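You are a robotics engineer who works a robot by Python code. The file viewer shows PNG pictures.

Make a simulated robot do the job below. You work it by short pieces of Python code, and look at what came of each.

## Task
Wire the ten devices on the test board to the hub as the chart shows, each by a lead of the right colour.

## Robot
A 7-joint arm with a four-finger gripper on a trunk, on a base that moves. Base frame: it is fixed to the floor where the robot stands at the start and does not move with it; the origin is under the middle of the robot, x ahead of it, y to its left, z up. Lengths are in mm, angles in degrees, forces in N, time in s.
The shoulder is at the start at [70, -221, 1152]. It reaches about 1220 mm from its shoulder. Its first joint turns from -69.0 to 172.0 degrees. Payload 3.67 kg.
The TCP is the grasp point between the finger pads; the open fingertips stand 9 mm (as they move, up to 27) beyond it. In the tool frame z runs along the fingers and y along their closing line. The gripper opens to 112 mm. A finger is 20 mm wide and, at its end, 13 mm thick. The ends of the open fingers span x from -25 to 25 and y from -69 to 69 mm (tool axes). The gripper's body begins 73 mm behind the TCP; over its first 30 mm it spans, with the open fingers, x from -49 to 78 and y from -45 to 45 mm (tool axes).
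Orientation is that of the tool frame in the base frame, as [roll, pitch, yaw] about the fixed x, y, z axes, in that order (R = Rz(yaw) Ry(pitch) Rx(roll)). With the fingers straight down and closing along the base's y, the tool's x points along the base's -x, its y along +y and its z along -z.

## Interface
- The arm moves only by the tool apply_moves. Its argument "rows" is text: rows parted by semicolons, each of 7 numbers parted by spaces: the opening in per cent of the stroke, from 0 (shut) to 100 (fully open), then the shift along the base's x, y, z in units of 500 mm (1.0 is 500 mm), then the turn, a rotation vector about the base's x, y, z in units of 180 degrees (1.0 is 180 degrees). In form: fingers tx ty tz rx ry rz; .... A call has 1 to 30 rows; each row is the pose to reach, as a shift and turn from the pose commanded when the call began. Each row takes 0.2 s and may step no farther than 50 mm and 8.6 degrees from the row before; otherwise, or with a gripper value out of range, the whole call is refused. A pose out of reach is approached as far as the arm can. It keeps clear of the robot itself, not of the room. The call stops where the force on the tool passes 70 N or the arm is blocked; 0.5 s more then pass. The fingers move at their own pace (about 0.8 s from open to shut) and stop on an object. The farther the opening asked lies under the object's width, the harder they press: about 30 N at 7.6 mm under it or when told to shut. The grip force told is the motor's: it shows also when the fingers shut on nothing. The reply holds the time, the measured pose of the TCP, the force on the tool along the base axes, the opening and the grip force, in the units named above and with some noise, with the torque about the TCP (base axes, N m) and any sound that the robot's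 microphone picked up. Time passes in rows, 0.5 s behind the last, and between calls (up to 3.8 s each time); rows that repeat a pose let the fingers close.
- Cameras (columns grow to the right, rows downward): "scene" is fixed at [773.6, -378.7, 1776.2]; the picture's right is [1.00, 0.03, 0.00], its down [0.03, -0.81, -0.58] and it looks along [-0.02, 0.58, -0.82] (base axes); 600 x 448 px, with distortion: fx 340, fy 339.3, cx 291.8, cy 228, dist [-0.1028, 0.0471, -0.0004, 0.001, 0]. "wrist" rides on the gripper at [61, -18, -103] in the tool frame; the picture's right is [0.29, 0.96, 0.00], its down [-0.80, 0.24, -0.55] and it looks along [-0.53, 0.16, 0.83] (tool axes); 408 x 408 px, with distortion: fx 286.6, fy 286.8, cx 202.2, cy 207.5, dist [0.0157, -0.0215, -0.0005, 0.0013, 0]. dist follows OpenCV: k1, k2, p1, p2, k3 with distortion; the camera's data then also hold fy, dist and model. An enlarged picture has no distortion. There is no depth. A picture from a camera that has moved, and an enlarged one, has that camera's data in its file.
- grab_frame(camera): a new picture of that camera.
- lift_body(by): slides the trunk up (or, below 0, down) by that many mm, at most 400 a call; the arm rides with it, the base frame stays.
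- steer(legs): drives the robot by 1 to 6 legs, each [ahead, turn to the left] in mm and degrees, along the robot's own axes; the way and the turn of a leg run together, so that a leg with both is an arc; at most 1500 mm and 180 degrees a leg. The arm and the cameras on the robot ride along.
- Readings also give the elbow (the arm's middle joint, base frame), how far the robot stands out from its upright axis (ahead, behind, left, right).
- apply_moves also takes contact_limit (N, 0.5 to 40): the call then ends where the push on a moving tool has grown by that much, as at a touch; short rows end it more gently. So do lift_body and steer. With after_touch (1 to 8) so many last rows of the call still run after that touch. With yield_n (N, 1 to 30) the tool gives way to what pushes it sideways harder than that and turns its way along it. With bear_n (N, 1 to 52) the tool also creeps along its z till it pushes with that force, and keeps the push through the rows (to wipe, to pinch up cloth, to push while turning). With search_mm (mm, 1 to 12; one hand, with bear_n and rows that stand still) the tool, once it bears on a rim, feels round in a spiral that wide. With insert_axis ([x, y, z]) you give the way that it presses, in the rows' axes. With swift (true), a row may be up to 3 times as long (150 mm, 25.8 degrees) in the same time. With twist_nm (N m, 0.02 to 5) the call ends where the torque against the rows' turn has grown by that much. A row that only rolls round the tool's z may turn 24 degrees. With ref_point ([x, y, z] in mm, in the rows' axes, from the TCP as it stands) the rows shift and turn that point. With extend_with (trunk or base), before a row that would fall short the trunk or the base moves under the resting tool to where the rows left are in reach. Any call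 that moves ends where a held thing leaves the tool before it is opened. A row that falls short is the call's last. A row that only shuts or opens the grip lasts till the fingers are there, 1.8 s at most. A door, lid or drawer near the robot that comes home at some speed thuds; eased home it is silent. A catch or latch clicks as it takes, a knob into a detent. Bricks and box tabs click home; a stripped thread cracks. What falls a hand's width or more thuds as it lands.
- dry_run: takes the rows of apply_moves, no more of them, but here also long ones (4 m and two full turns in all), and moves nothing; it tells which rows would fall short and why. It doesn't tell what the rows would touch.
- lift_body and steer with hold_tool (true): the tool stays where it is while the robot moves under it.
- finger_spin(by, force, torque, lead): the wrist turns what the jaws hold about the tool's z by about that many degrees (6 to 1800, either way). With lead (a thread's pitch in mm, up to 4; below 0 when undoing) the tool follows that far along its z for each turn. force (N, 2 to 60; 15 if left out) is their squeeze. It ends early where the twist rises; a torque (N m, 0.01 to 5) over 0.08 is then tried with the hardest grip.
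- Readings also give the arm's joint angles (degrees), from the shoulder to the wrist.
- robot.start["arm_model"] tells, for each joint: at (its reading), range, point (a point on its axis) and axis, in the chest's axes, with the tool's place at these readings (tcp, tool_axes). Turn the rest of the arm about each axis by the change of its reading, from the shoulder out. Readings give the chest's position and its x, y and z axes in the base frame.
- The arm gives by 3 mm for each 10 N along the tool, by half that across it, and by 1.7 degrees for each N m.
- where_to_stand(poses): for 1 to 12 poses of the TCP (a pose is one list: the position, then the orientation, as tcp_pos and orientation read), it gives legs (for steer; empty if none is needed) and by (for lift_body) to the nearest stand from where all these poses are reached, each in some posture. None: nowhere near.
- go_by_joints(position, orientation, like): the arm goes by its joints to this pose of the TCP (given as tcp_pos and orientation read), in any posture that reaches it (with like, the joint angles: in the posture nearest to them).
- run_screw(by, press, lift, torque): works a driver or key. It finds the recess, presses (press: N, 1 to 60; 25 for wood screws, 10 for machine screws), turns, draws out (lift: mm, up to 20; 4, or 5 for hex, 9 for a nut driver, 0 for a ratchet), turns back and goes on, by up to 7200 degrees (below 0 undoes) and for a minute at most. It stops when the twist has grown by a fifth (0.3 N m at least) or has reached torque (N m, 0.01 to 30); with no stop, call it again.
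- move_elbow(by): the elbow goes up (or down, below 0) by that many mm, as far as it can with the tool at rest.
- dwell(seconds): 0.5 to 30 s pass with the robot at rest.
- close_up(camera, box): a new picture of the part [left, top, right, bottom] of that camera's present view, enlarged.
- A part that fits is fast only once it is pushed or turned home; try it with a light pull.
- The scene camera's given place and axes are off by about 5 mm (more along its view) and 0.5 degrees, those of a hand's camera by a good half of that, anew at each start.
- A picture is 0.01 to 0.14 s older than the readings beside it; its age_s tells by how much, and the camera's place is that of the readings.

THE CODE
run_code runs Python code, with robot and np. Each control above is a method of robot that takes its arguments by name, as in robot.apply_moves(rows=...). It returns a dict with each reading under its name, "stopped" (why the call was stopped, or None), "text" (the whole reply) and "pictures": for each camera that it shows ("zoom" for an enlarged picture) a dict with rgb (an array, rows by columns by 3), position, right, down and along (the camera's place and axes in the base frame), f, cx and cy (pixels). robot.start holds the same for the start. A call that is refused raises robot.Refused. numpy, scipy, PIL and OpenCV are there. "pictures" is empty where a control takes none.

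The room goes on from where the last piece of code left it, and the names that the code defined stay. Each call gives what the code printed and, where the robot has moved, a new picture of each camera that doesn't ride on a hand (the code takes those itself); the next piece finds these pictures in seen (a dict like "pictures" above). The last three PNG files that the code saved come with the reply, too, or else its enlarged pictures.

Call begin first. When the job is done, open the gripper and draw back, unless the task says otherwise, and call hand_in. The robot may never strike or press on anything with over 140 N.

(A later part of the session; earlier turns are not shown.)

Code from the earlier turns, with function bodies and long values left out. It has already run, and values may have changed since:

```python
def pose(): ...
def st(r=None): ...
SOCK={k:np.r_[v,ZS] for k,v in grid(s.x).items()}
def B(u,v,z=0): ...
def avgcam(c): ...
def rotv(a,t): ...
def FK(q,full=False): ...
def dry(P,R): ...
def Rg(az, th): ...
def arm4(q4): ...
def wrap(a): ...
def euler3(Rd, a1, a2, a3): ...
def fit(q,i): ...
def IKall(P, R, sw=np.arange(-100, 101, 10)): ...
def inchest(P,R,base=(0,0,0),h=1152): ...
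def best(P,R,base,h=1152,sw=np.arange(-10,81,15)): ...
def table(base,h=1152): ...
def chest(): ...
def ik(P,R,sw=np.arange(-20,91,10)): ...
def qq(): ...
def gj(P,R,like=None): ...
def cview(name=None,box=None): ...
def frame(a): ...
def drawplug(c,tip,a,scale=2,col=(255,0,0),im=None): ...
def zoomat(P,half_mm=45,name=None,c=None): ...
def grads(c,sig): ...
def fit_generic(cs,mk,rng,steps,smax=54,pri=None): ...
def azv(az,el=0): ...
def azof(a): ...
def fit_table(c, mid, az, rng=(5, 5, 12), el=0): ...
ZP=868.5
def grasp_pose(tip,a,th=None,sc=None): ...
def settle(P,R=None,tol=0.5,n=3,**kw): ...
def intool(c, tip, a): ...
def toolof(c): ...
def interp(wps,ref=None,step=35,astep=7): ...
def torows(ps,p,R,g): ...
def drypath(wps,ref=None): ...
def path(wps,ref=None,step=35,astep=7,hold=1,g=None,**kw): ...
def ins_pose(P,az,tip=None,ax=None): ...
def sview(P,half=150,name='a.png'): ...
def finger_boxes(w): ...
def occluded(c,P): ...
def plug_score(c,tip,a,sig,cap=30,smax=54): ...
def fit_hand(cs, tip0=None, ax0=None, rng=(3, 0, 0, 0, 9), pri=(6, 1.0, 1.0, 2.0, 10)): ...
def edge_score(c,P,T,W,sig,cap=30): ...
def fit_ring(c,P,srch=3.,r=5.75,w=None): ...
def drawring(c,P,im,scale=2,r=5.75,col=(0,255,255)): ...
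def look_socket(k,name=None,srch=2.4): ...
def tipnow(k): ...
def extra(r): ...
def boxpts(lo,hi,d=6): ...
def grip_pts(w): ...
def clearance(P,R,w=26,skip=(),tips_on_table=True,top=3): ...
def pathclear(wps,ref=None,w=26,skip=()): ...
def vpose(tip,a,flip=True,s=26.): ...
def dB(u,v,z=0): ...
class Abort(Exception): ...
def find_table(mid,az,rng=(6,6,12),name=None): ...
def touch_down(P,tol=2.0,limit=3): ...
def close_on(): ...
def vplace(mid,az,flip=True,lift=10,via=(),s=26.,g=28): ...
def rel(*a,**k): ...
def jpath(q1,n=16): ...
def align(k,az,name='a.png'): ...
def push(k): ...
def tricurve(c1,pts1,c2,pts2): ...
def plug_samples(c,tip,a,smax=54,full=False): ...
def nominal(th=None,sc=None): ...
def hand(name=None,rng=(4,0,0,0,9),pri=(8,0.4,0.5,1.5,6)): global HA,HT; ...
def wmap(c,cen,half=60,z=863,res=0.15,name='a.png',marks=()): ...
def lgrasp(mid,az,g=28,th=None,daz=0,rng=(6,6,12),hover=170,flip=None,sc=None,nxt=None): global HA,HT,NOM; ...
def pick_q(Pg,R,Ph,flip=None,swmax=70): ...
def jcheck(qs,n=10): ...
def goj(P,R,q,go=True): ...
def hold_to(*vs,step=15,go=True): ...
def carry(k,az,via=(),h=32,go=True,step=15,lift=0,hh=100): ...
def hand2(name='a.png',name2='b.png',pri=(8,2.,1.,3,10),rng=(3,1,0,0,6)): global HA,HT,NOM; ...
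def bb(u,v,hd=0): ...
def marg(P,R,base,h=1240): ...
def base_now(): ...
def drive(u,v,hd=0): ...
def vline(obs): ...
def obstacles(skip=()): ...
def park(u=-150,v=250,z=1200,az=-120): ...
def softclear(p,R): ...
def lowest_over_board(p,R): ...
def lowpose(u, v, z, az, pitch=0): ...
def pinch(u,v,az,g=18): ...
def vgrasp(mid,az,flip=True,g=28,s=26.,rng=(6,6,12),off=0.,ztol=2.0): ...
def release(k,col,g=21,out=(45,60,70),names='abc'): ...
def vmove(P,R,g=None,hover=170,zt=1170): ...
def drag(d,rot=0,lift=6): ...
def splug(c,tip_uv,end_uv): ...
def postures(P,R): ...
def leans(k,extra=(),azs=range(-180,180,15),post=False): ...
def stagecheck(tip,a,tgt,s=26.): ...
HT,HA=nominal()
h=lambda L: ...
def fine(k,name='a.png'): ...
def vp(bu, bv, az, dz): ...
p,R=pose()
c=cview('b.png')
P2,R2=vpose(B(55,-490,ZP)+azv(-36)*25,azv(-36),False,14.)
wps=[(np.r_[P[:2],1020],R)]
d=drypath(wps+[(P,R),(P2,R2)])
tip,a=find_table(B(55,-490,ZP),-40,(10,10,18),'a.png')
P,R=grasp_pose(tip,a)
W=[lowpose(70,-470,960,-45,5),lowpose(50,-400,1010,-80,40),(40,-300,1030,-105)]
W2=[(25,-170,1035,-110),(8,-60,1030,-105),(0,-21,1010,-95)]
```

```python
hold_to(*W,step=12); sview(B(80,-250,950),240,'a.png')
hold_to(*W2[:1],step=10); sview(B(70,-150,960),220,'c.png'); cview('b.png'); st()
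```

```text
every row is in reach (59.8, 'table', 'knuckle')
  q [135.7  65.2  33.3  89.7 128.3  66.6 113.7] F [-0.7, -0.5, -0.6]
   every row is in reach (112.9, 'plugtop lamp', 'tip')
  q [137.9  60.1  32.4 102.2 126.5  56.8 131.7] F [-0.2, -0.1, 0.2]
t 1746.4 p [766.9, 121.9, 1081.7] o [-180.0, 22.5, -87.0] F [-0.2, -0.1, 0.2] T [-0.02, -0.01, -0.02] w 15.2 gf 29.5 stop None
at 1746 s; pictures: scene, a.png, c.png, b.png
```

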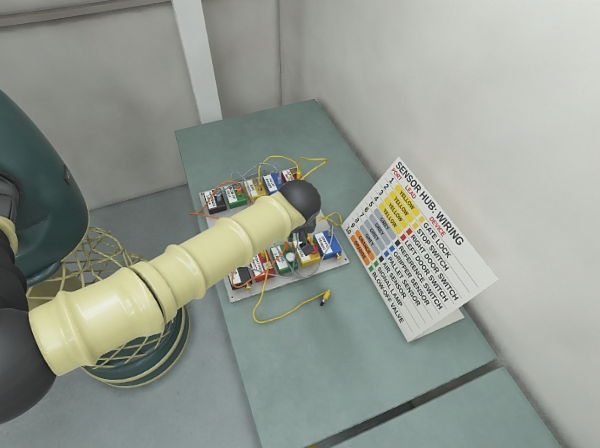

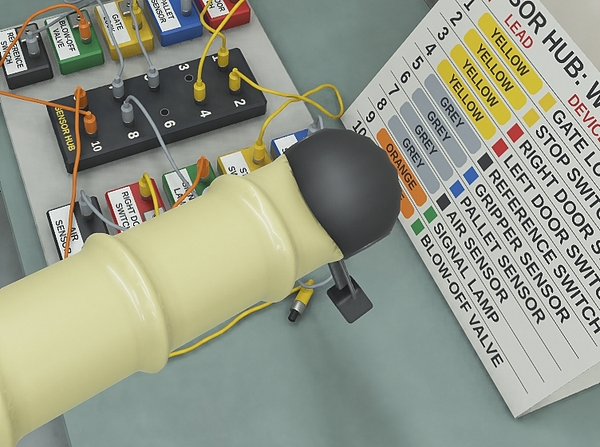

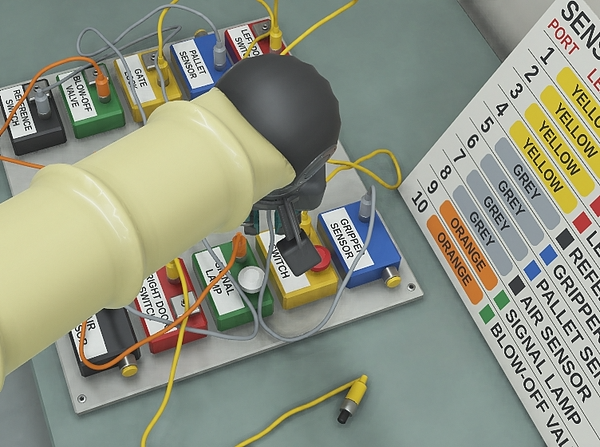

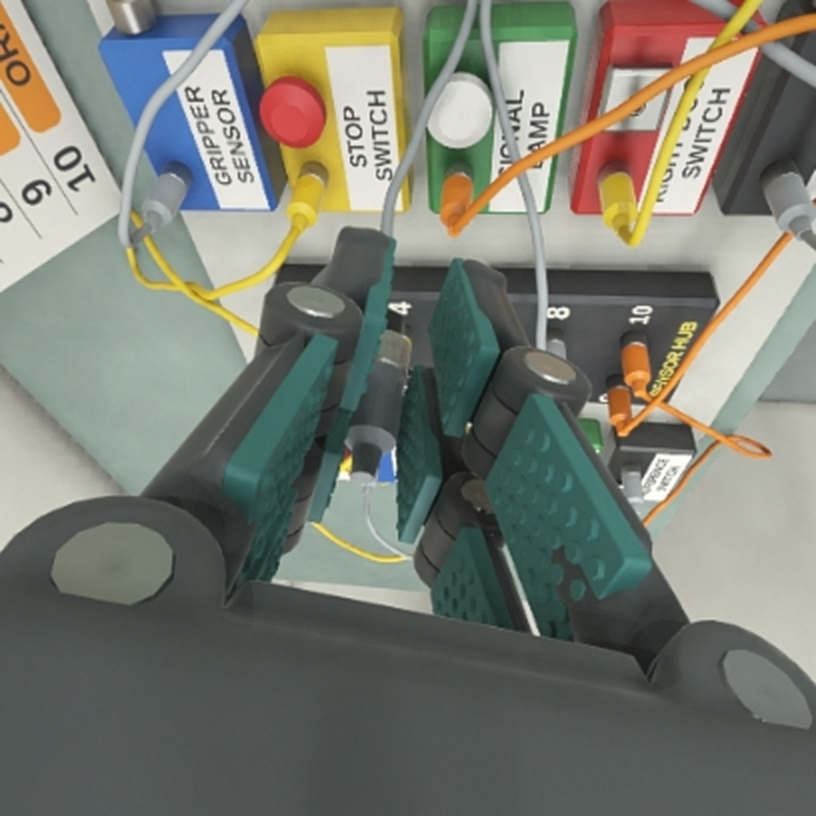

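```python
hold_to((22,-70,1025,-125),(10,-15,1000,-130),step=10); sview(B(30,-60,960),140,'a.png'); cw=cview('b.png'); st()
for az,h in ((-130,60),(-130,40),(-125,25),(-115,10),(-110,-11),(-105,-11)): print(az,h,clearance(*ins_pose(SOCK['6']+[0,0,h],az,HT,HA),15,top=3))
```

```text
every row is in reach (62.0, 'plugtop 8', 'tip')
  q [142.5  38.1  20.  115.7 125.7  28.7 168.9] F [0.2, 0.1, -0.9]
t 1750.8 p [682.3, 256.3, 1045.4] o [179.6, 22.1, -107.5] F [0.2, 0.1, -0.9] T [-0.01, 0.0, -0.01] w 15.2 gf 29.6 stop None
-130 60 [(25.0, 'plugtop 8', 'tip'), (38.3, 'plug 8', 'tip'), (44.9, 'plugtop 5', 'tip')]
-130 40 [(11.8, 'plugtop 8', 'tip'), (19.5, 'plug 8', 'tip'), (28.7, 'plugtop 5', 'tip')]
-125 25 [(10.4, 'plug 8', 'tip'), (13.7, 'plugtop 8', 'tip'), (22.6, 'plugtop 5', 'tip')]
-115 10 [(13.4, 'plug 8', 'tip'), (16.9, 'plugtop 8', 'knuckle'), (19.5, 'plug 4', 'tip')]
-110 -11 [(1.1, 'hub', 'tip'), (10.8, 'plugtop 8', 'knuckle'), (11.8, 'plug 8', 'knuckle')]
-105 -11 [(1.1, 'hub', 'tip'), (12.4, 'plugtop 8', 'knuckle'), (13.7, 'plug 8', 'knuckle')]
at 1751 s; pictures: scene, a.png, b.png
```

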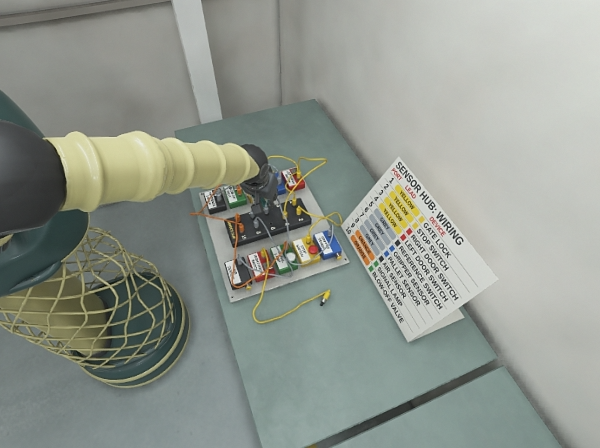

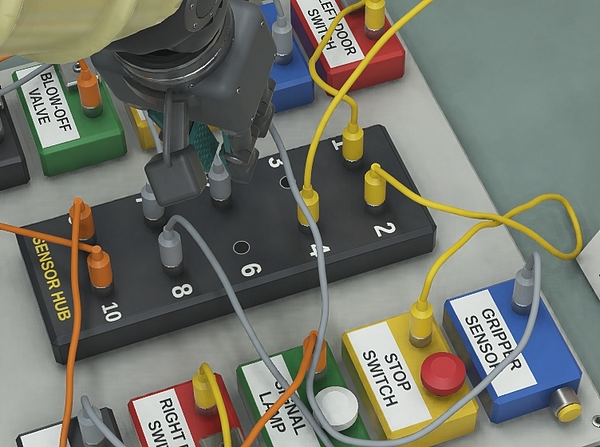

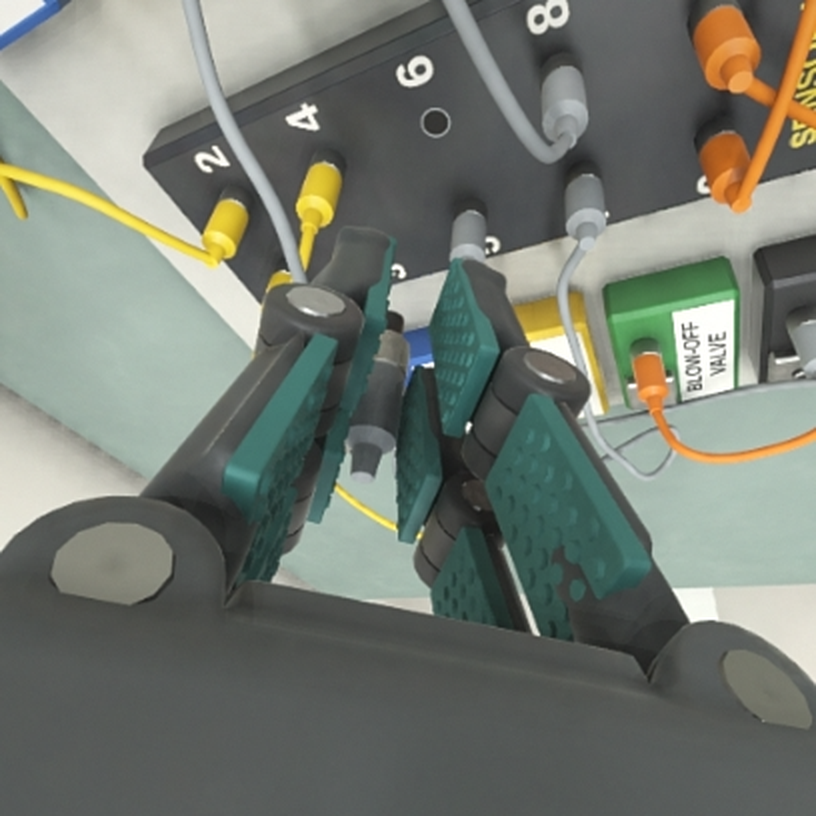

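```python
cs=sview(B(30,-60,960),140,'a.png')
tricurve(cw,h_([(447,2),(468,45),(490,85),(512,120),(535,147),(555,154)]) if 'h_' in globals() else [(np.array(p)+.5)/2-.5 for p in [(447,2),(468,45),(490,85),(512,120),(535,147),(555,154)]],cs,[(170,228),(178,217),(195,232),(215,265),(240,315),(262,355),(290,395),(320,435)])
tricurve(cw,[(np.array(p)+.5)/2-.5 for p in [(190,2),(205,70),(225,130),(265,200),(295,275)]],cs,[(272,125),(285,155),(305,200),(320,250),(324,300),(320,345),(310,395)])
```

```text
[223.25   0.75] [-22. -62. 917.] 0.0
[233.75  22.25] [-32. -64. 959.] 0.02
[244.75  42.25] [-36. -59. 975.] 0.01
[255.75  59.75] [-39. -49. 974.] 0.01
[267.25  73.25] [-42. -39. 974.] 0.04
[277.25  76.75] [-42.  -4. 921.] 0.0
[94.75  0.75] [  29. -100.  961.] 0.05
[102.25  34.75] [ 32. -87. 968.] 0.14
[112.25  64.75] [ 33. -75. 977.] 0.06
[132.25  99.75] [ 35. -53. 977.] 0.05
[147.25 137.25] [ 31. -36. 992.] 0.0
at 1751 s; pictures: a.png
```

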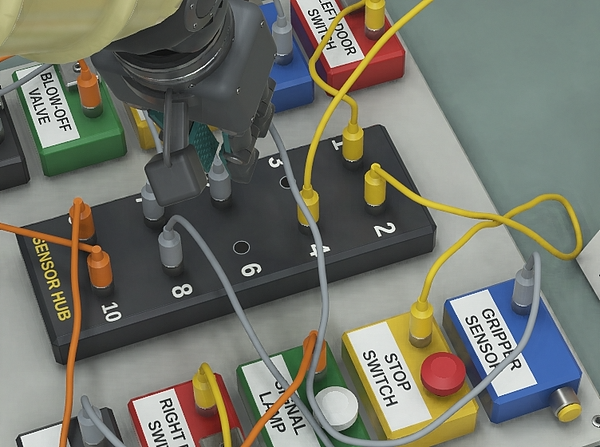

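```python
hold_to((3,-20,965,-112),(1,-21,940,-100),step=6); sview(B(10,-40,950),110,'a.png'); cview('b.png'); st()
```

```text
every row is in reach (26.1, 'plugtop 8', 'tip')
  q [128.9  46.9  31.8 109.1 127.   40.7 132.9] F [-0.2, 0.6, 0.6]
t 1754.4 p [690.3, 249.5, 986.9] o [-179.5, 21.8, -77.3] F [-0.2, 0.6, 0.6] T [-0.04, 0.0, 0.02] w 15.2 gf 29.6 stop None
at 1754 s; pictures: scene, a.png, b.png
```

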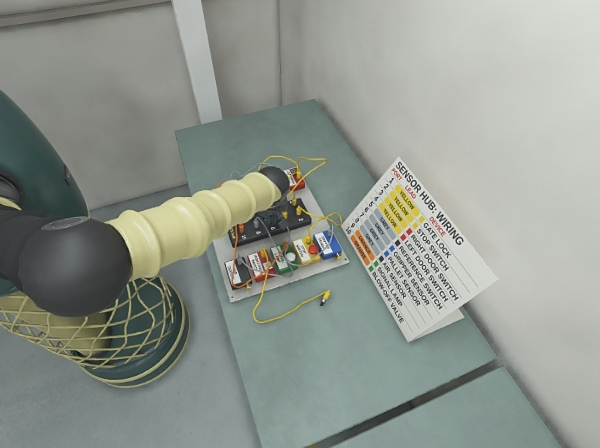

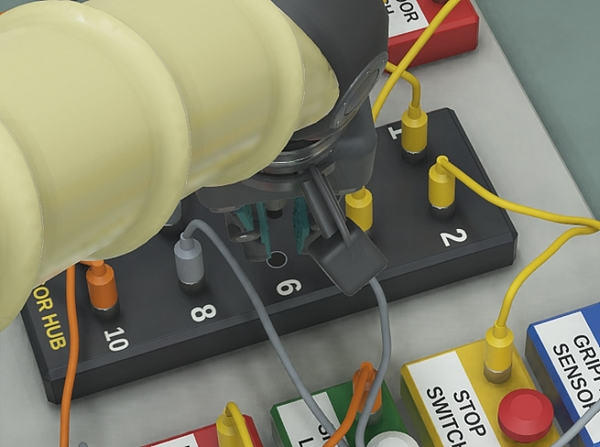

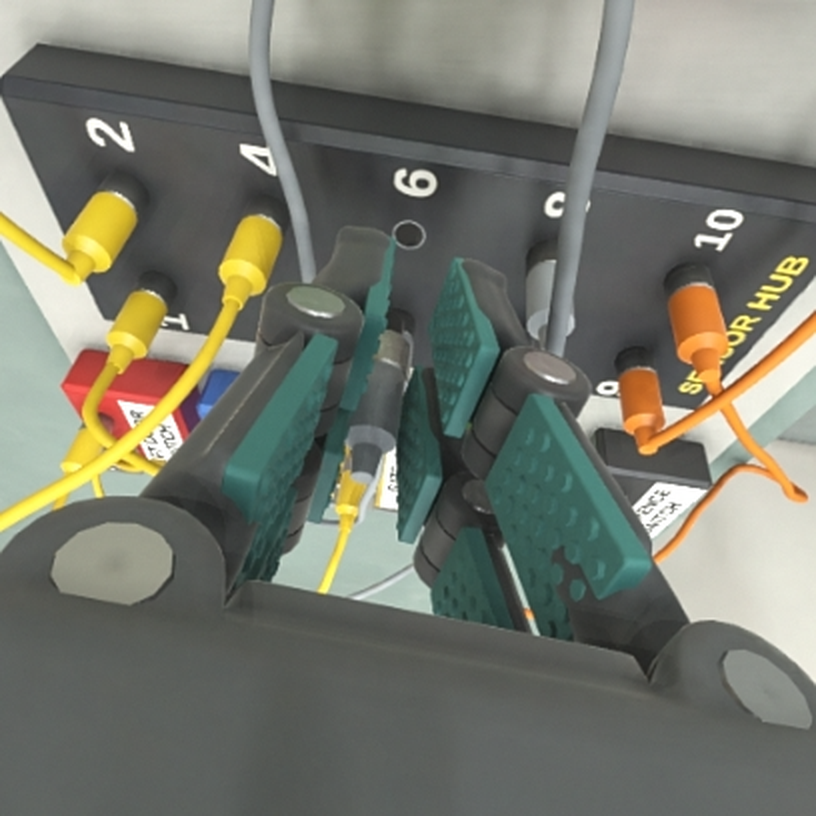

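```python
align('6',-98); sview(B(10,-40,930),80,'c.png'); cview('b.png'); st()
```

```text
in hand [-6.41  0.38 52.36] pitch 22.4 yaw 0.0 score 0.41 [-3.06  0.21  0.05 -0.04  0.43]
  ring [-0.92  0.23] s 0.77 vis 0.50 tip [-0.86 -0.07 23.3 ]
  ring [-0.04  0.79] s 0.77 vis 0.57 tip [ 0.44  0.16 12.54]
  ring [-0.99  0.7 ] s 0.69 vis 0.47 tip [-0.64  0.72  7.18]
  ring [ 0.36 -0.77] s 0.59 vis 0.50 tip [-0.31  0.69  4.61]
  ring [-0.22  0.6 ] s 0.60 vis 0.53 tip [ 1.02 -1.24  7.62]
t 1758.9 p [691.8, 247.7, 952.7] o [179.9, 22.4, -75.1] F [0.2, 0.3, 0.2] T [0.0, 0.01, 0.02] w 15.2 gf 29.9 stop None
at 1759 s; pictures: scene, a.png, c.png, b.png
```

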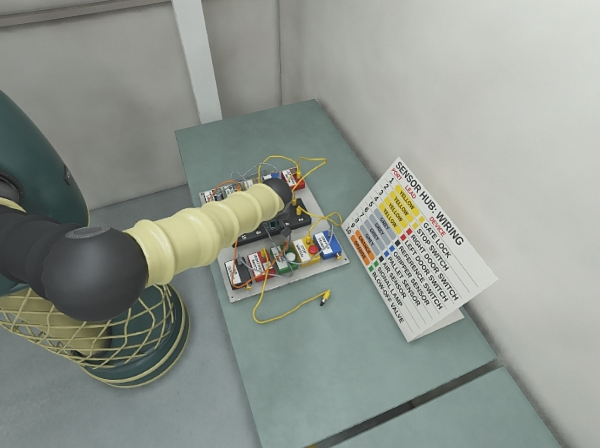

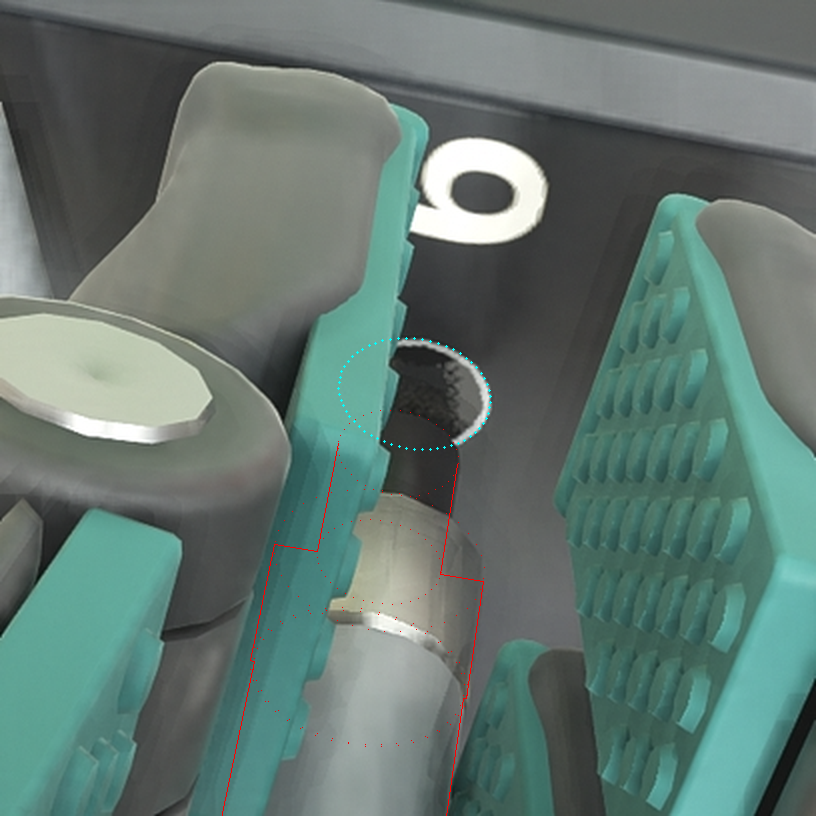

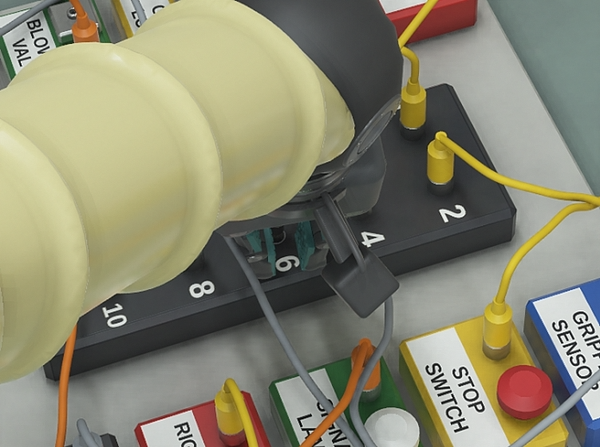

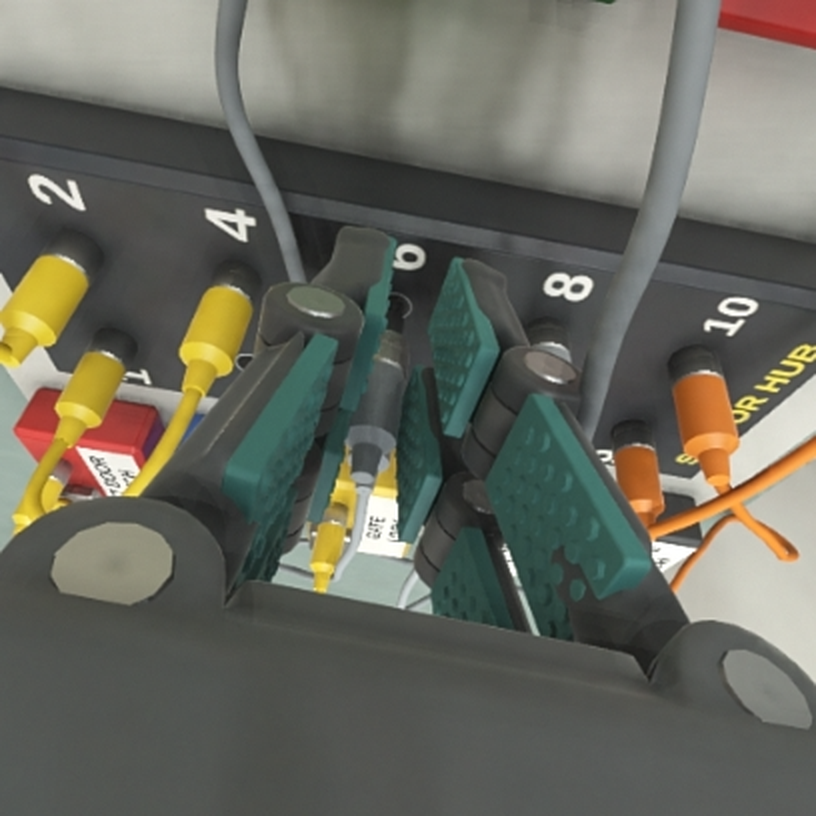

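```python
for i in range(3):
    Q,s,v,tp,a_,c=look_socket('6','a.png'); off=tp-Q; print(s,off)
    if np.linalg.norm(off[:2])<0.9: break
    rel(np.r_[-off[:2]*0.5,min(0,5.5-off[2])*0.5],step=3,hold=2)
push('6'); cview('b.png')
```

```text
0.5951373715125599 [ 1.02 -1.24  7.62]
0.5888587484606341 [ 0.22 -0.34  5.79]
  first contact [-0.22  0.48 -6.28] [-0.3, 1.2, 1.2]
   push [-0.24  0.56 -6.24] [-0.9, -1.13, 5.39]
   push [-0.43  0.57 -7.69] [-1.11, -1.76, 9.6]
   ['heard: snap']
   push [  1.57  -1.03 -10.59] [-1.23, -2.07, 9.02]
   push [ -0.63  -0.73 -12.19] [-1.07, -2.33, 10.92]
   push [ -0.66  -0.36 -12.25] [-1.77, -2.49, 15.87]
  pull [-1.05, 2.57, -5.48] rise 0.3
at 1771 s; pictures: scene, a.png, b.png
```

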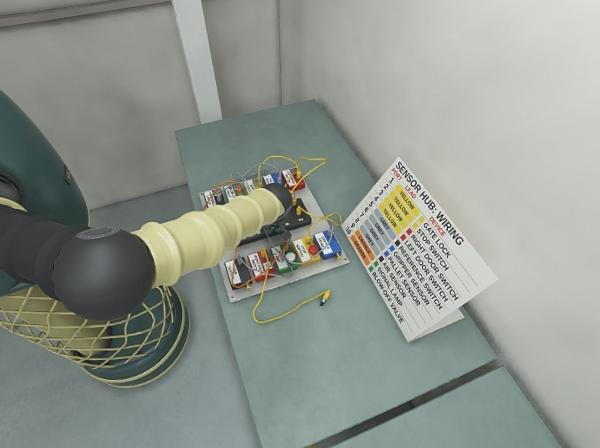

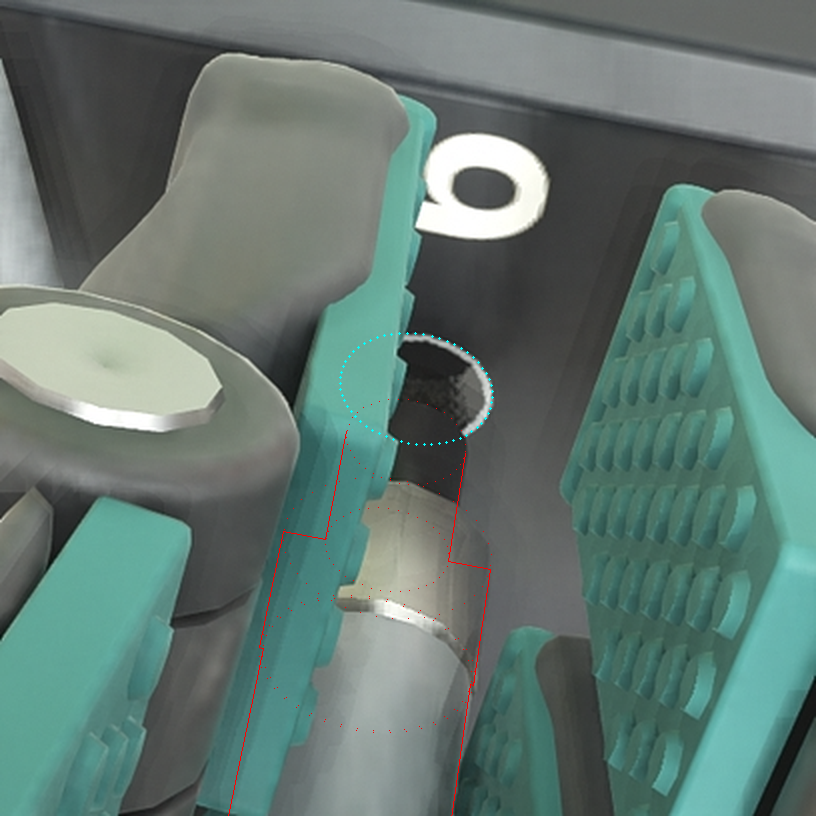

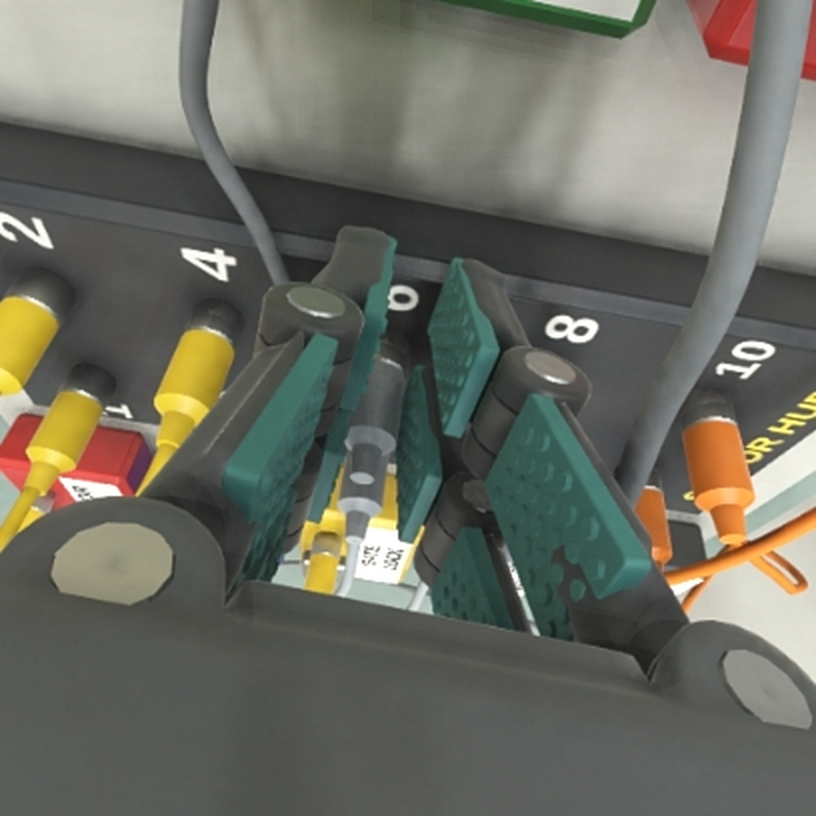

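```python
release('6','grey',g=20,names=None); cview('c.png')
p,R=pose(); wps=[(p+[0,0,40],R),(B(50,-300,1100),Rg(-90,90))]
d=drypath(wps); print(d,pathclear(wps,None,35)); assert 'every' in d
path(wps,g=80); print(qq()); c=cview('b.png'); wmap(c,(40,-290),90,865,0.23,'a.png')
```

```text
out [0.0, 0.3, -0.4] ['1', '10', '2', '4', '5', '6', '7', '8', '9', 'air', 'blow', 'gate', 'grip', 'lamp', 'left', 'pallet', 'ref', 'right', 'stop']
every row is in reach (139.9, 'plugtop lamp', 'tip')
[138.8  51.1  26.2  90.9 119.8  70.3 109.4]
at 1784 s; pictures: scene, c.png, b.png, a.png
```

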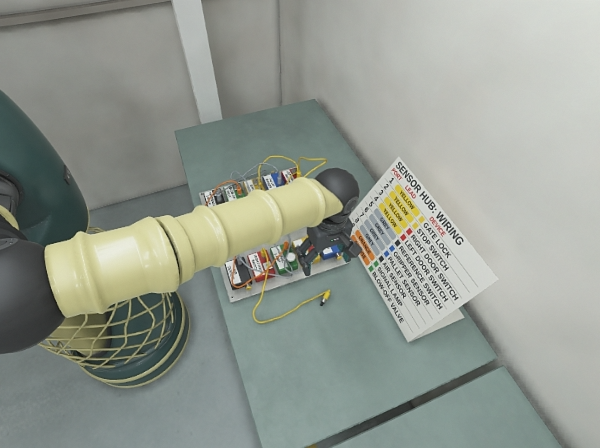

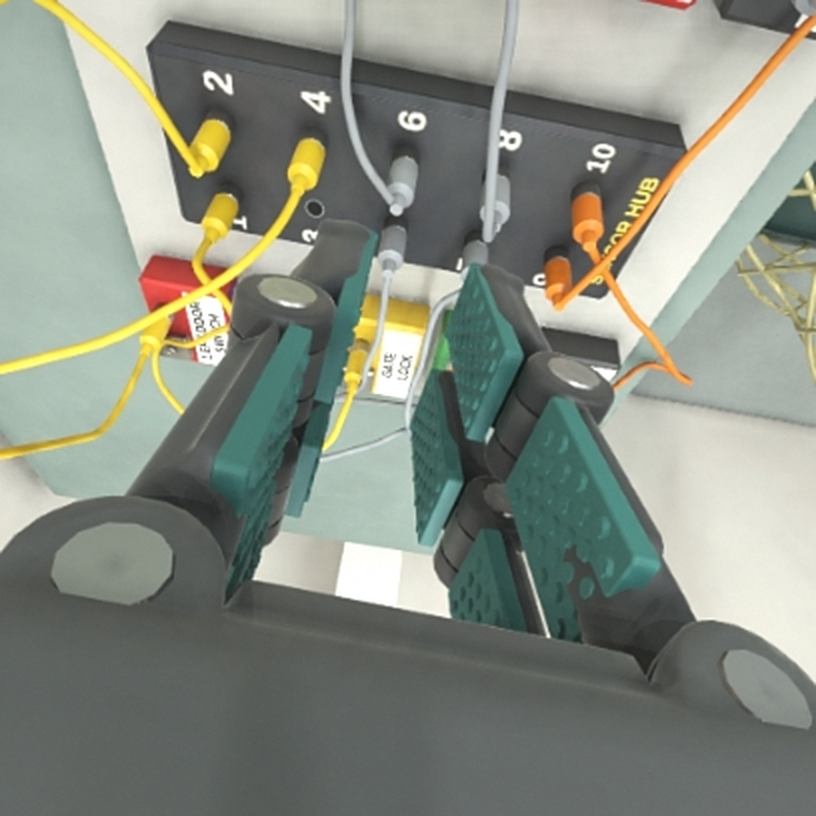

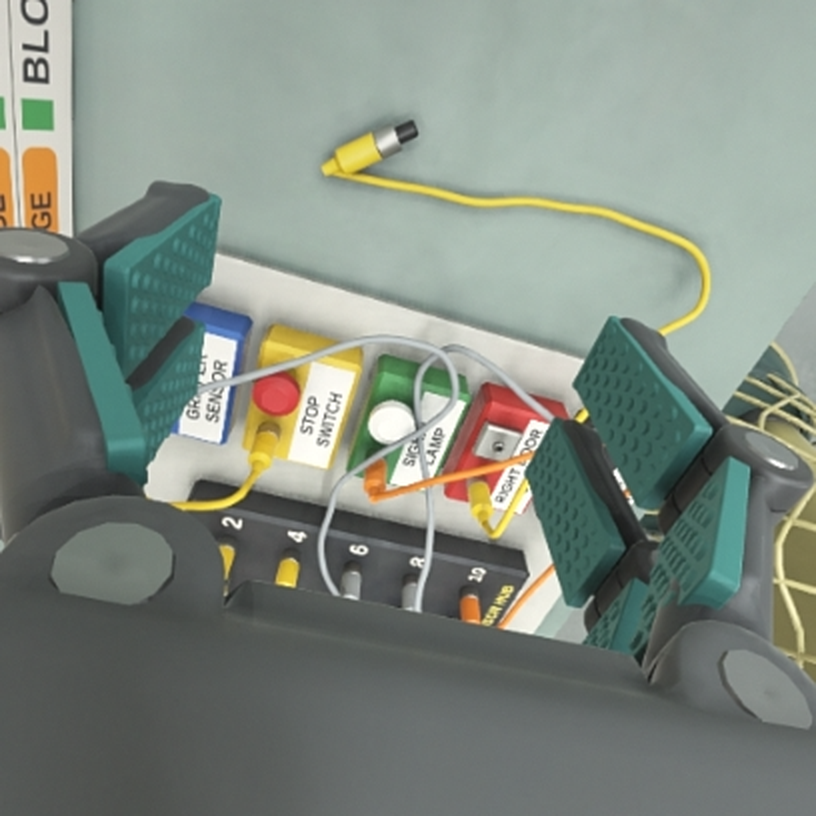

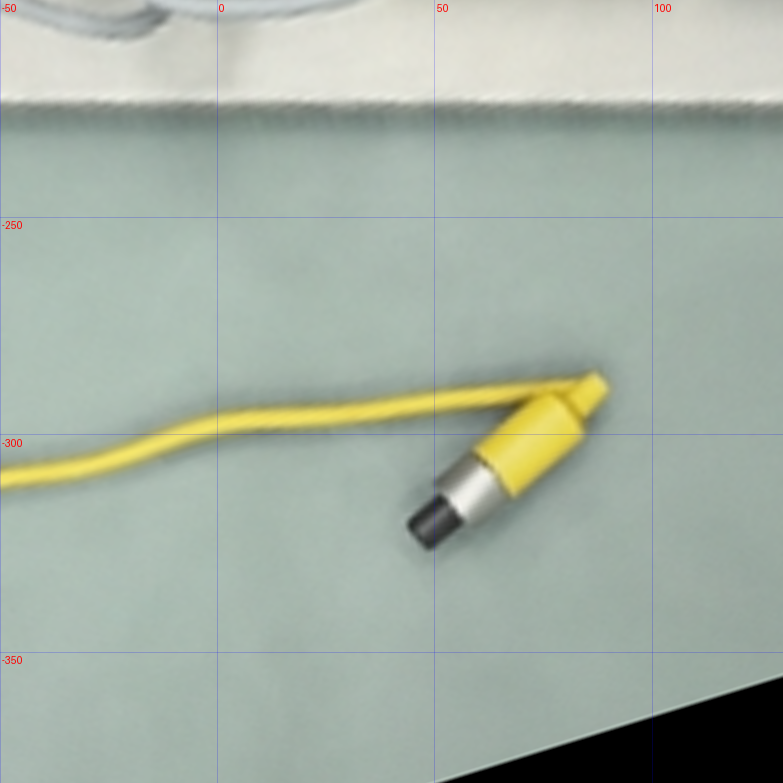

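```python
tipY,aY=find_table(B(65,-307,ZP),-139,(8,8,12))
P,R=vpose(tipY,aY,False,-2.); z0=P[2]
def vp(bu,bv,az,dz):
    P,R=vpose(B(bu,bv,ZP)+azv(az)*55,azv(az),False,-2.); P[2]=z0+dz; return P,R
turn=[vp(80,-305,-95,12),vp(65,-340,-50,12),vp(50,-380,-15,12),vp(45,-400,5,12)]
d=drypath([(np.r_[P[:2],1020],R),(P,R)]+turn); print(d,clearance(P,R,25)); assert 'every' in d
path([(np.r_[P[:2],1020],R),(P+[0,0,45],R)],g=30,step=25,hold=2); print(qq())
tipY,aY=find_table(tipY-aY*25,azof(aY),(6,6,12),'a.png'); P,R=vpose(tipY,aY,False,-2.)
rel(g=20,hold=2); settle(P+[0,0,20],R,tol=1,n=2); settle(P+[0,0,15],R,tol=.8,n=2,step=4)
touch_down(P,5.); rel((0,0,1.0),hold=2); print(pose()[0]-P); zoomat(tipY-aY*20,40,'b.png')
```

```text
plug [  45.54 -323.87] az -139.8 score 0.47 [ 0.76  0.31 -0.79]
every row is in reach [(34.5, 'table', 'knuckle'), (66.0, 'plate', 'knuckle'), (83.6, 'dev', 'prox')]
[128.9  47.9  17.2  90.  121.7  52.9 156.1]
  plug [  46.23 -323.97] az -139.6 score 0.46 [-0.46  0.45  0.14]
  touch [-0.02  2.54  2.6 ] True
[0.38 2.14 3.  ]
at 1794 s; pictures: scene, a.png, b.png
```

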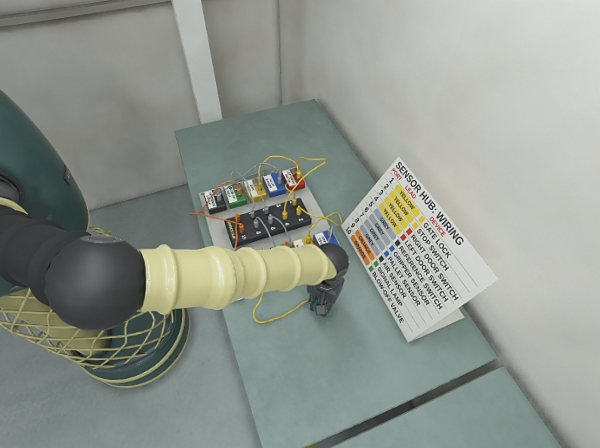

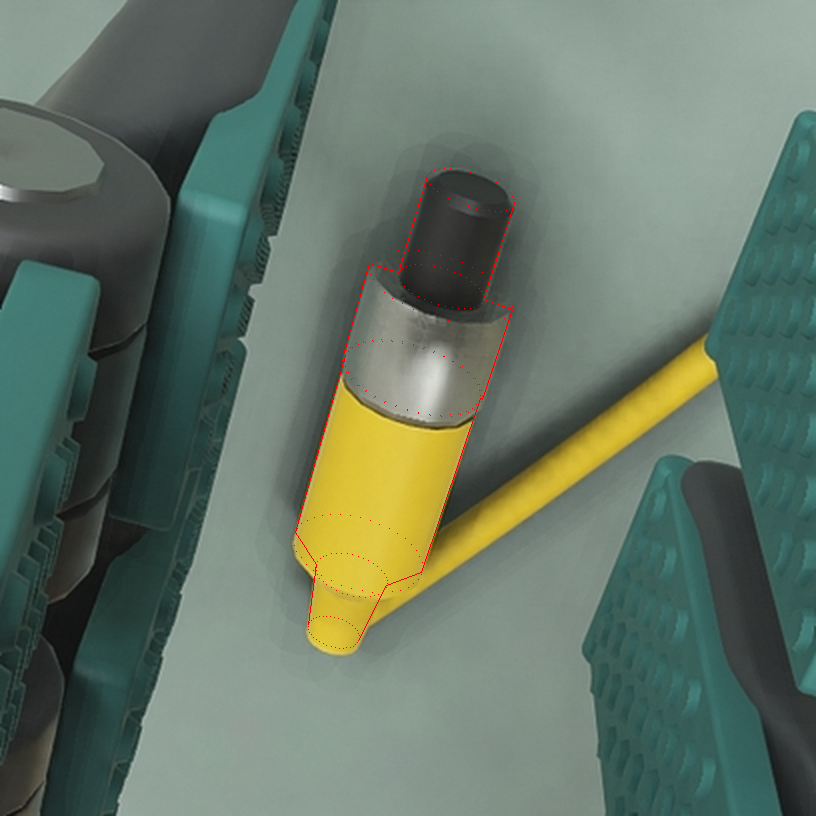

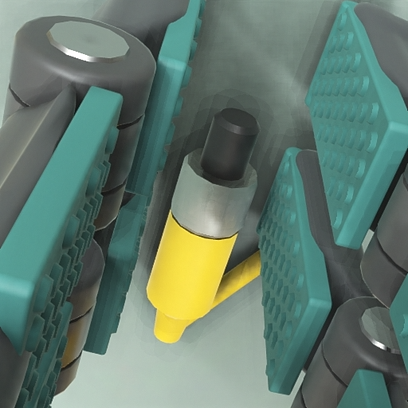

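```python
close_on(); p,R=pose(); z0=p[2]; ref=np.array([-57.,0,20])
wps=[(p+[0,0,8],R),vp(80,-305,-95,10),vp(65,-340,-50,10),vp(50,-380,-15,10),vp(45,-400,3,10)]
d=drypath(wps,ref); print(d,pathclear(wps,ref,15)); assert 'every' in d
path(wps,ref,step=15,astep=6)
P,R=vp(45,-400,3,0); touch_down(P,4.); rel((0,0,0.3)); rel(g=28,hold=4); rel((0,0,60),step=15,hold=2)
cview('b.png'); tip,a=find_table(B(75,-398,ZP),3,(10,10,18),'a.png')
P,R=grasp_pose(tip,a); print(clearance(P,R,31),postures(P,R))
```

```text
grip 15.4 30.0
every row is in reach (45.9, 'table', 'knuckle')
  touch [-0.56  0.06 -0.2 ] True
  plug [ 101.32 -405.01] az -18.0 score 0.36 [  2.57   0.56 -20.96]
[(12.0, 'table', 'knuckle'), (92.0, 'nose', 'wrist'), (97.7, 'plate', 'body')] [[], [(35, 50, [121, 66, 17, 109, -10, 50, 131])]]
at 1808 s; pictures: scene, b.png, a.png
```

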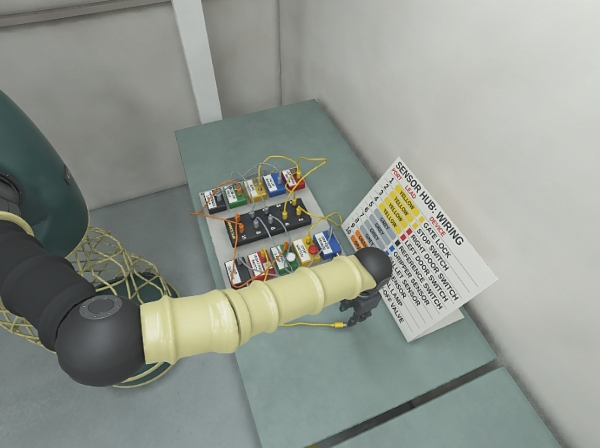

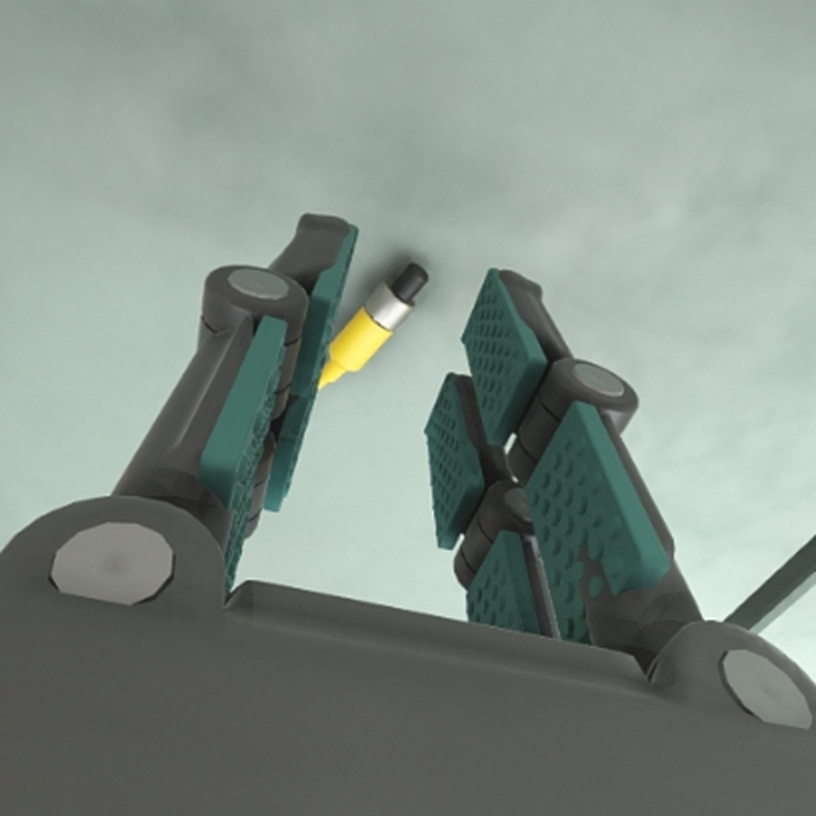

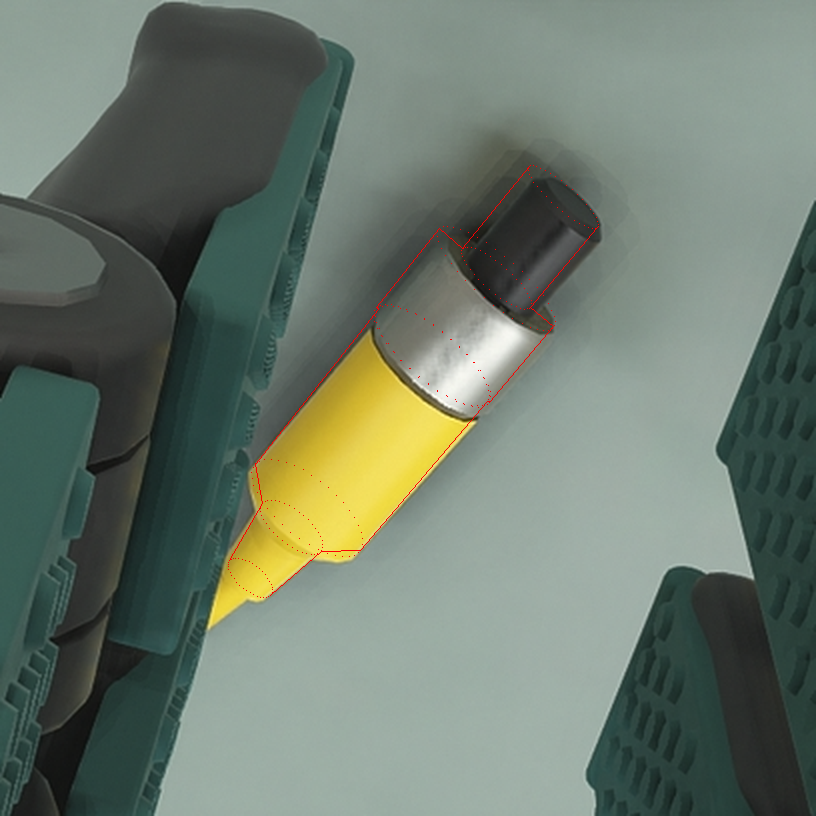

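```python
tip,a=find_table(tip-a*25,-20,(6,6,10))
lgrasp(tip-a*25,azof(a),flip=True,sc=32.5); st(); print(qq())
W=[lowpose(90,-400,960,-15,5),(40,-370,1010,0),(0,-300,1030,55),(0,-200,1040,90)]
W2=[(15,-80,1040,90),(35,15,1035,90),(48,25,1020,90)]
hold_to(*W,*W2,(48,21,891,90),go=False)
```

```text
plug [ 100.88 -405.99] az -19.5 score 0.45 [-0.1  -0.39  0.47]
  clear [(12.0, 'table', 'knuckle'), (87.2, 'nose', 'wrist'), (94.7, 'plate', 'body')]
  margin 30 swivel 40
  joint path: clear (119.6, 'chart', 'cam') low over board 1124, trunk 973 (0, 0) [150.  52.  -5. 116.   3.  45. 136.]
  plug [  99.6  -404.96] az -19.6 score 0.56 [-1.55  0.55 -0.02]
  touch [1.04 0.56 0.79] True
  grip 14.9 29.3
  in hand [-5.5   0.21 54.37] pitch 22.3 yaw 0.0 score 0.39 [-1.36  0.34 -0.1  -0.02  0.32]
t 1822.9 p [876.5, -44.8, 919.3] o [-179.6, -67.9, 2.8] F [-0.1, 0.2, -0.3] T [0.01, 0.0, -0.04] w 14.9 gf 29.7 stop None
[128.5  59.4   7.2 110.5  -7.6  51.8 138.3]
   every row is in reach (5.0, 'hub', 'tip')
at 1823 s; pictures: scene, a.png, b.png
```

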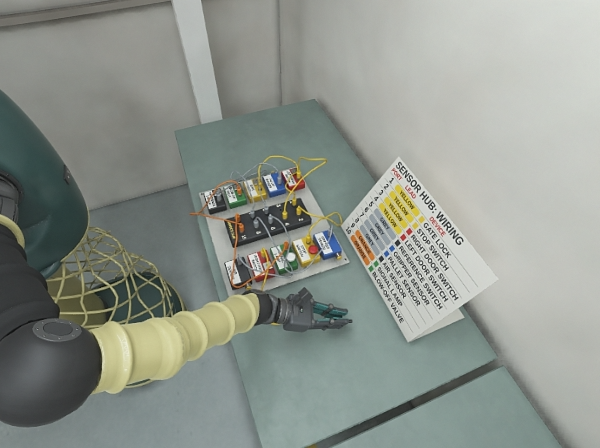

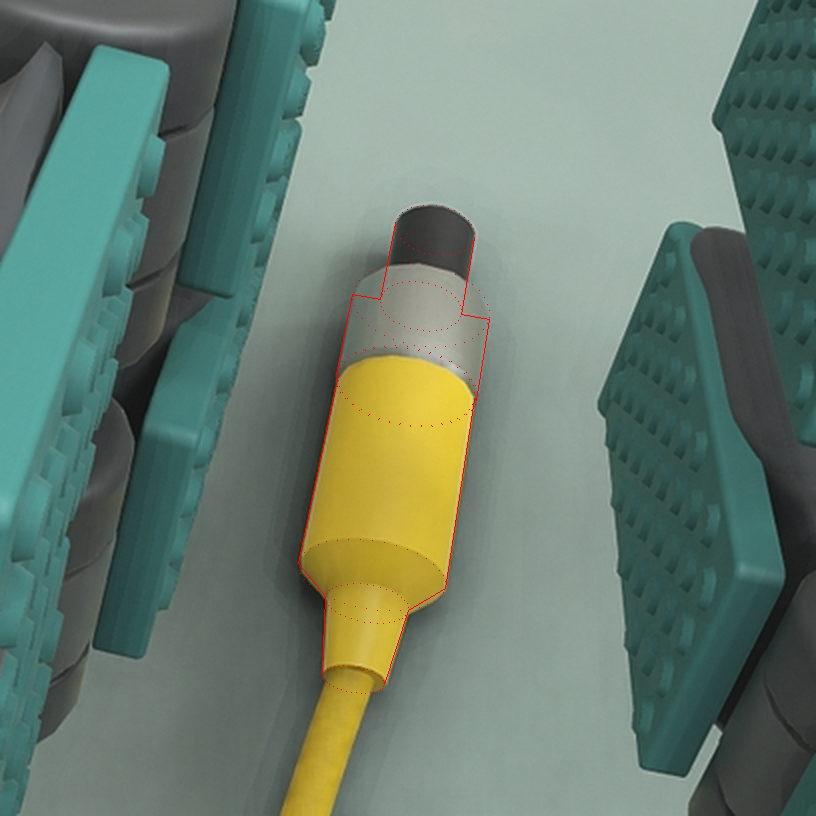

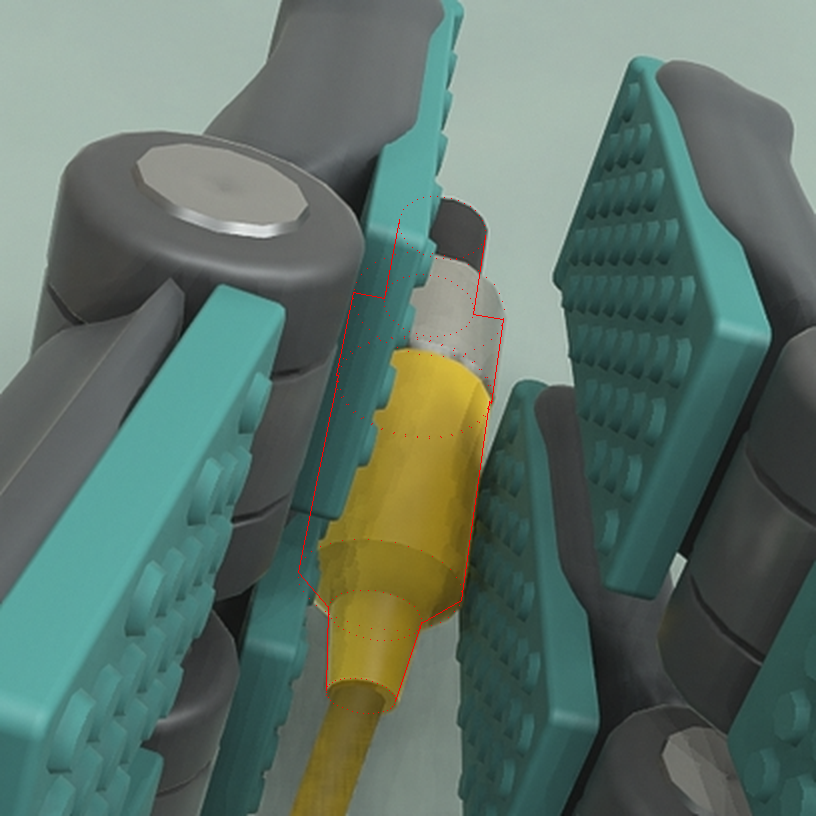

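```python
hold_to(*W,step=12); sview(B(-20,-200,950),220,'a.png')
hold_to(W2[0],step=10); sview(B(-10,-130,960),200,'c.png'); cview('b.png'); st()
```

```text
every row is in reach (61.3, 'table', 'knuckle')
  q [144.1  -6.5 -13.8 106.6 -14.8 -37.9  96.2] F [-0.2, 0.5, -0.3]
   every row is in reach (101.5, 'plugtop lamp', 'tip')
  q [144.2 -13.8  -6.8 104.3 -10.8 -42.4 101.9] F [0.6, 0.2, -1.6]
t 1837.6 p [709.3, 250.3, 1087.7] o [-179.9, 22.5, 113.1] F [0.6, 0.2, -1.6] T [-0.01, -0.01, 0.01] w 14.4 gf 29.6 stop None
at 1838 s; pictures: scene, a.png, c.png, b.png
```

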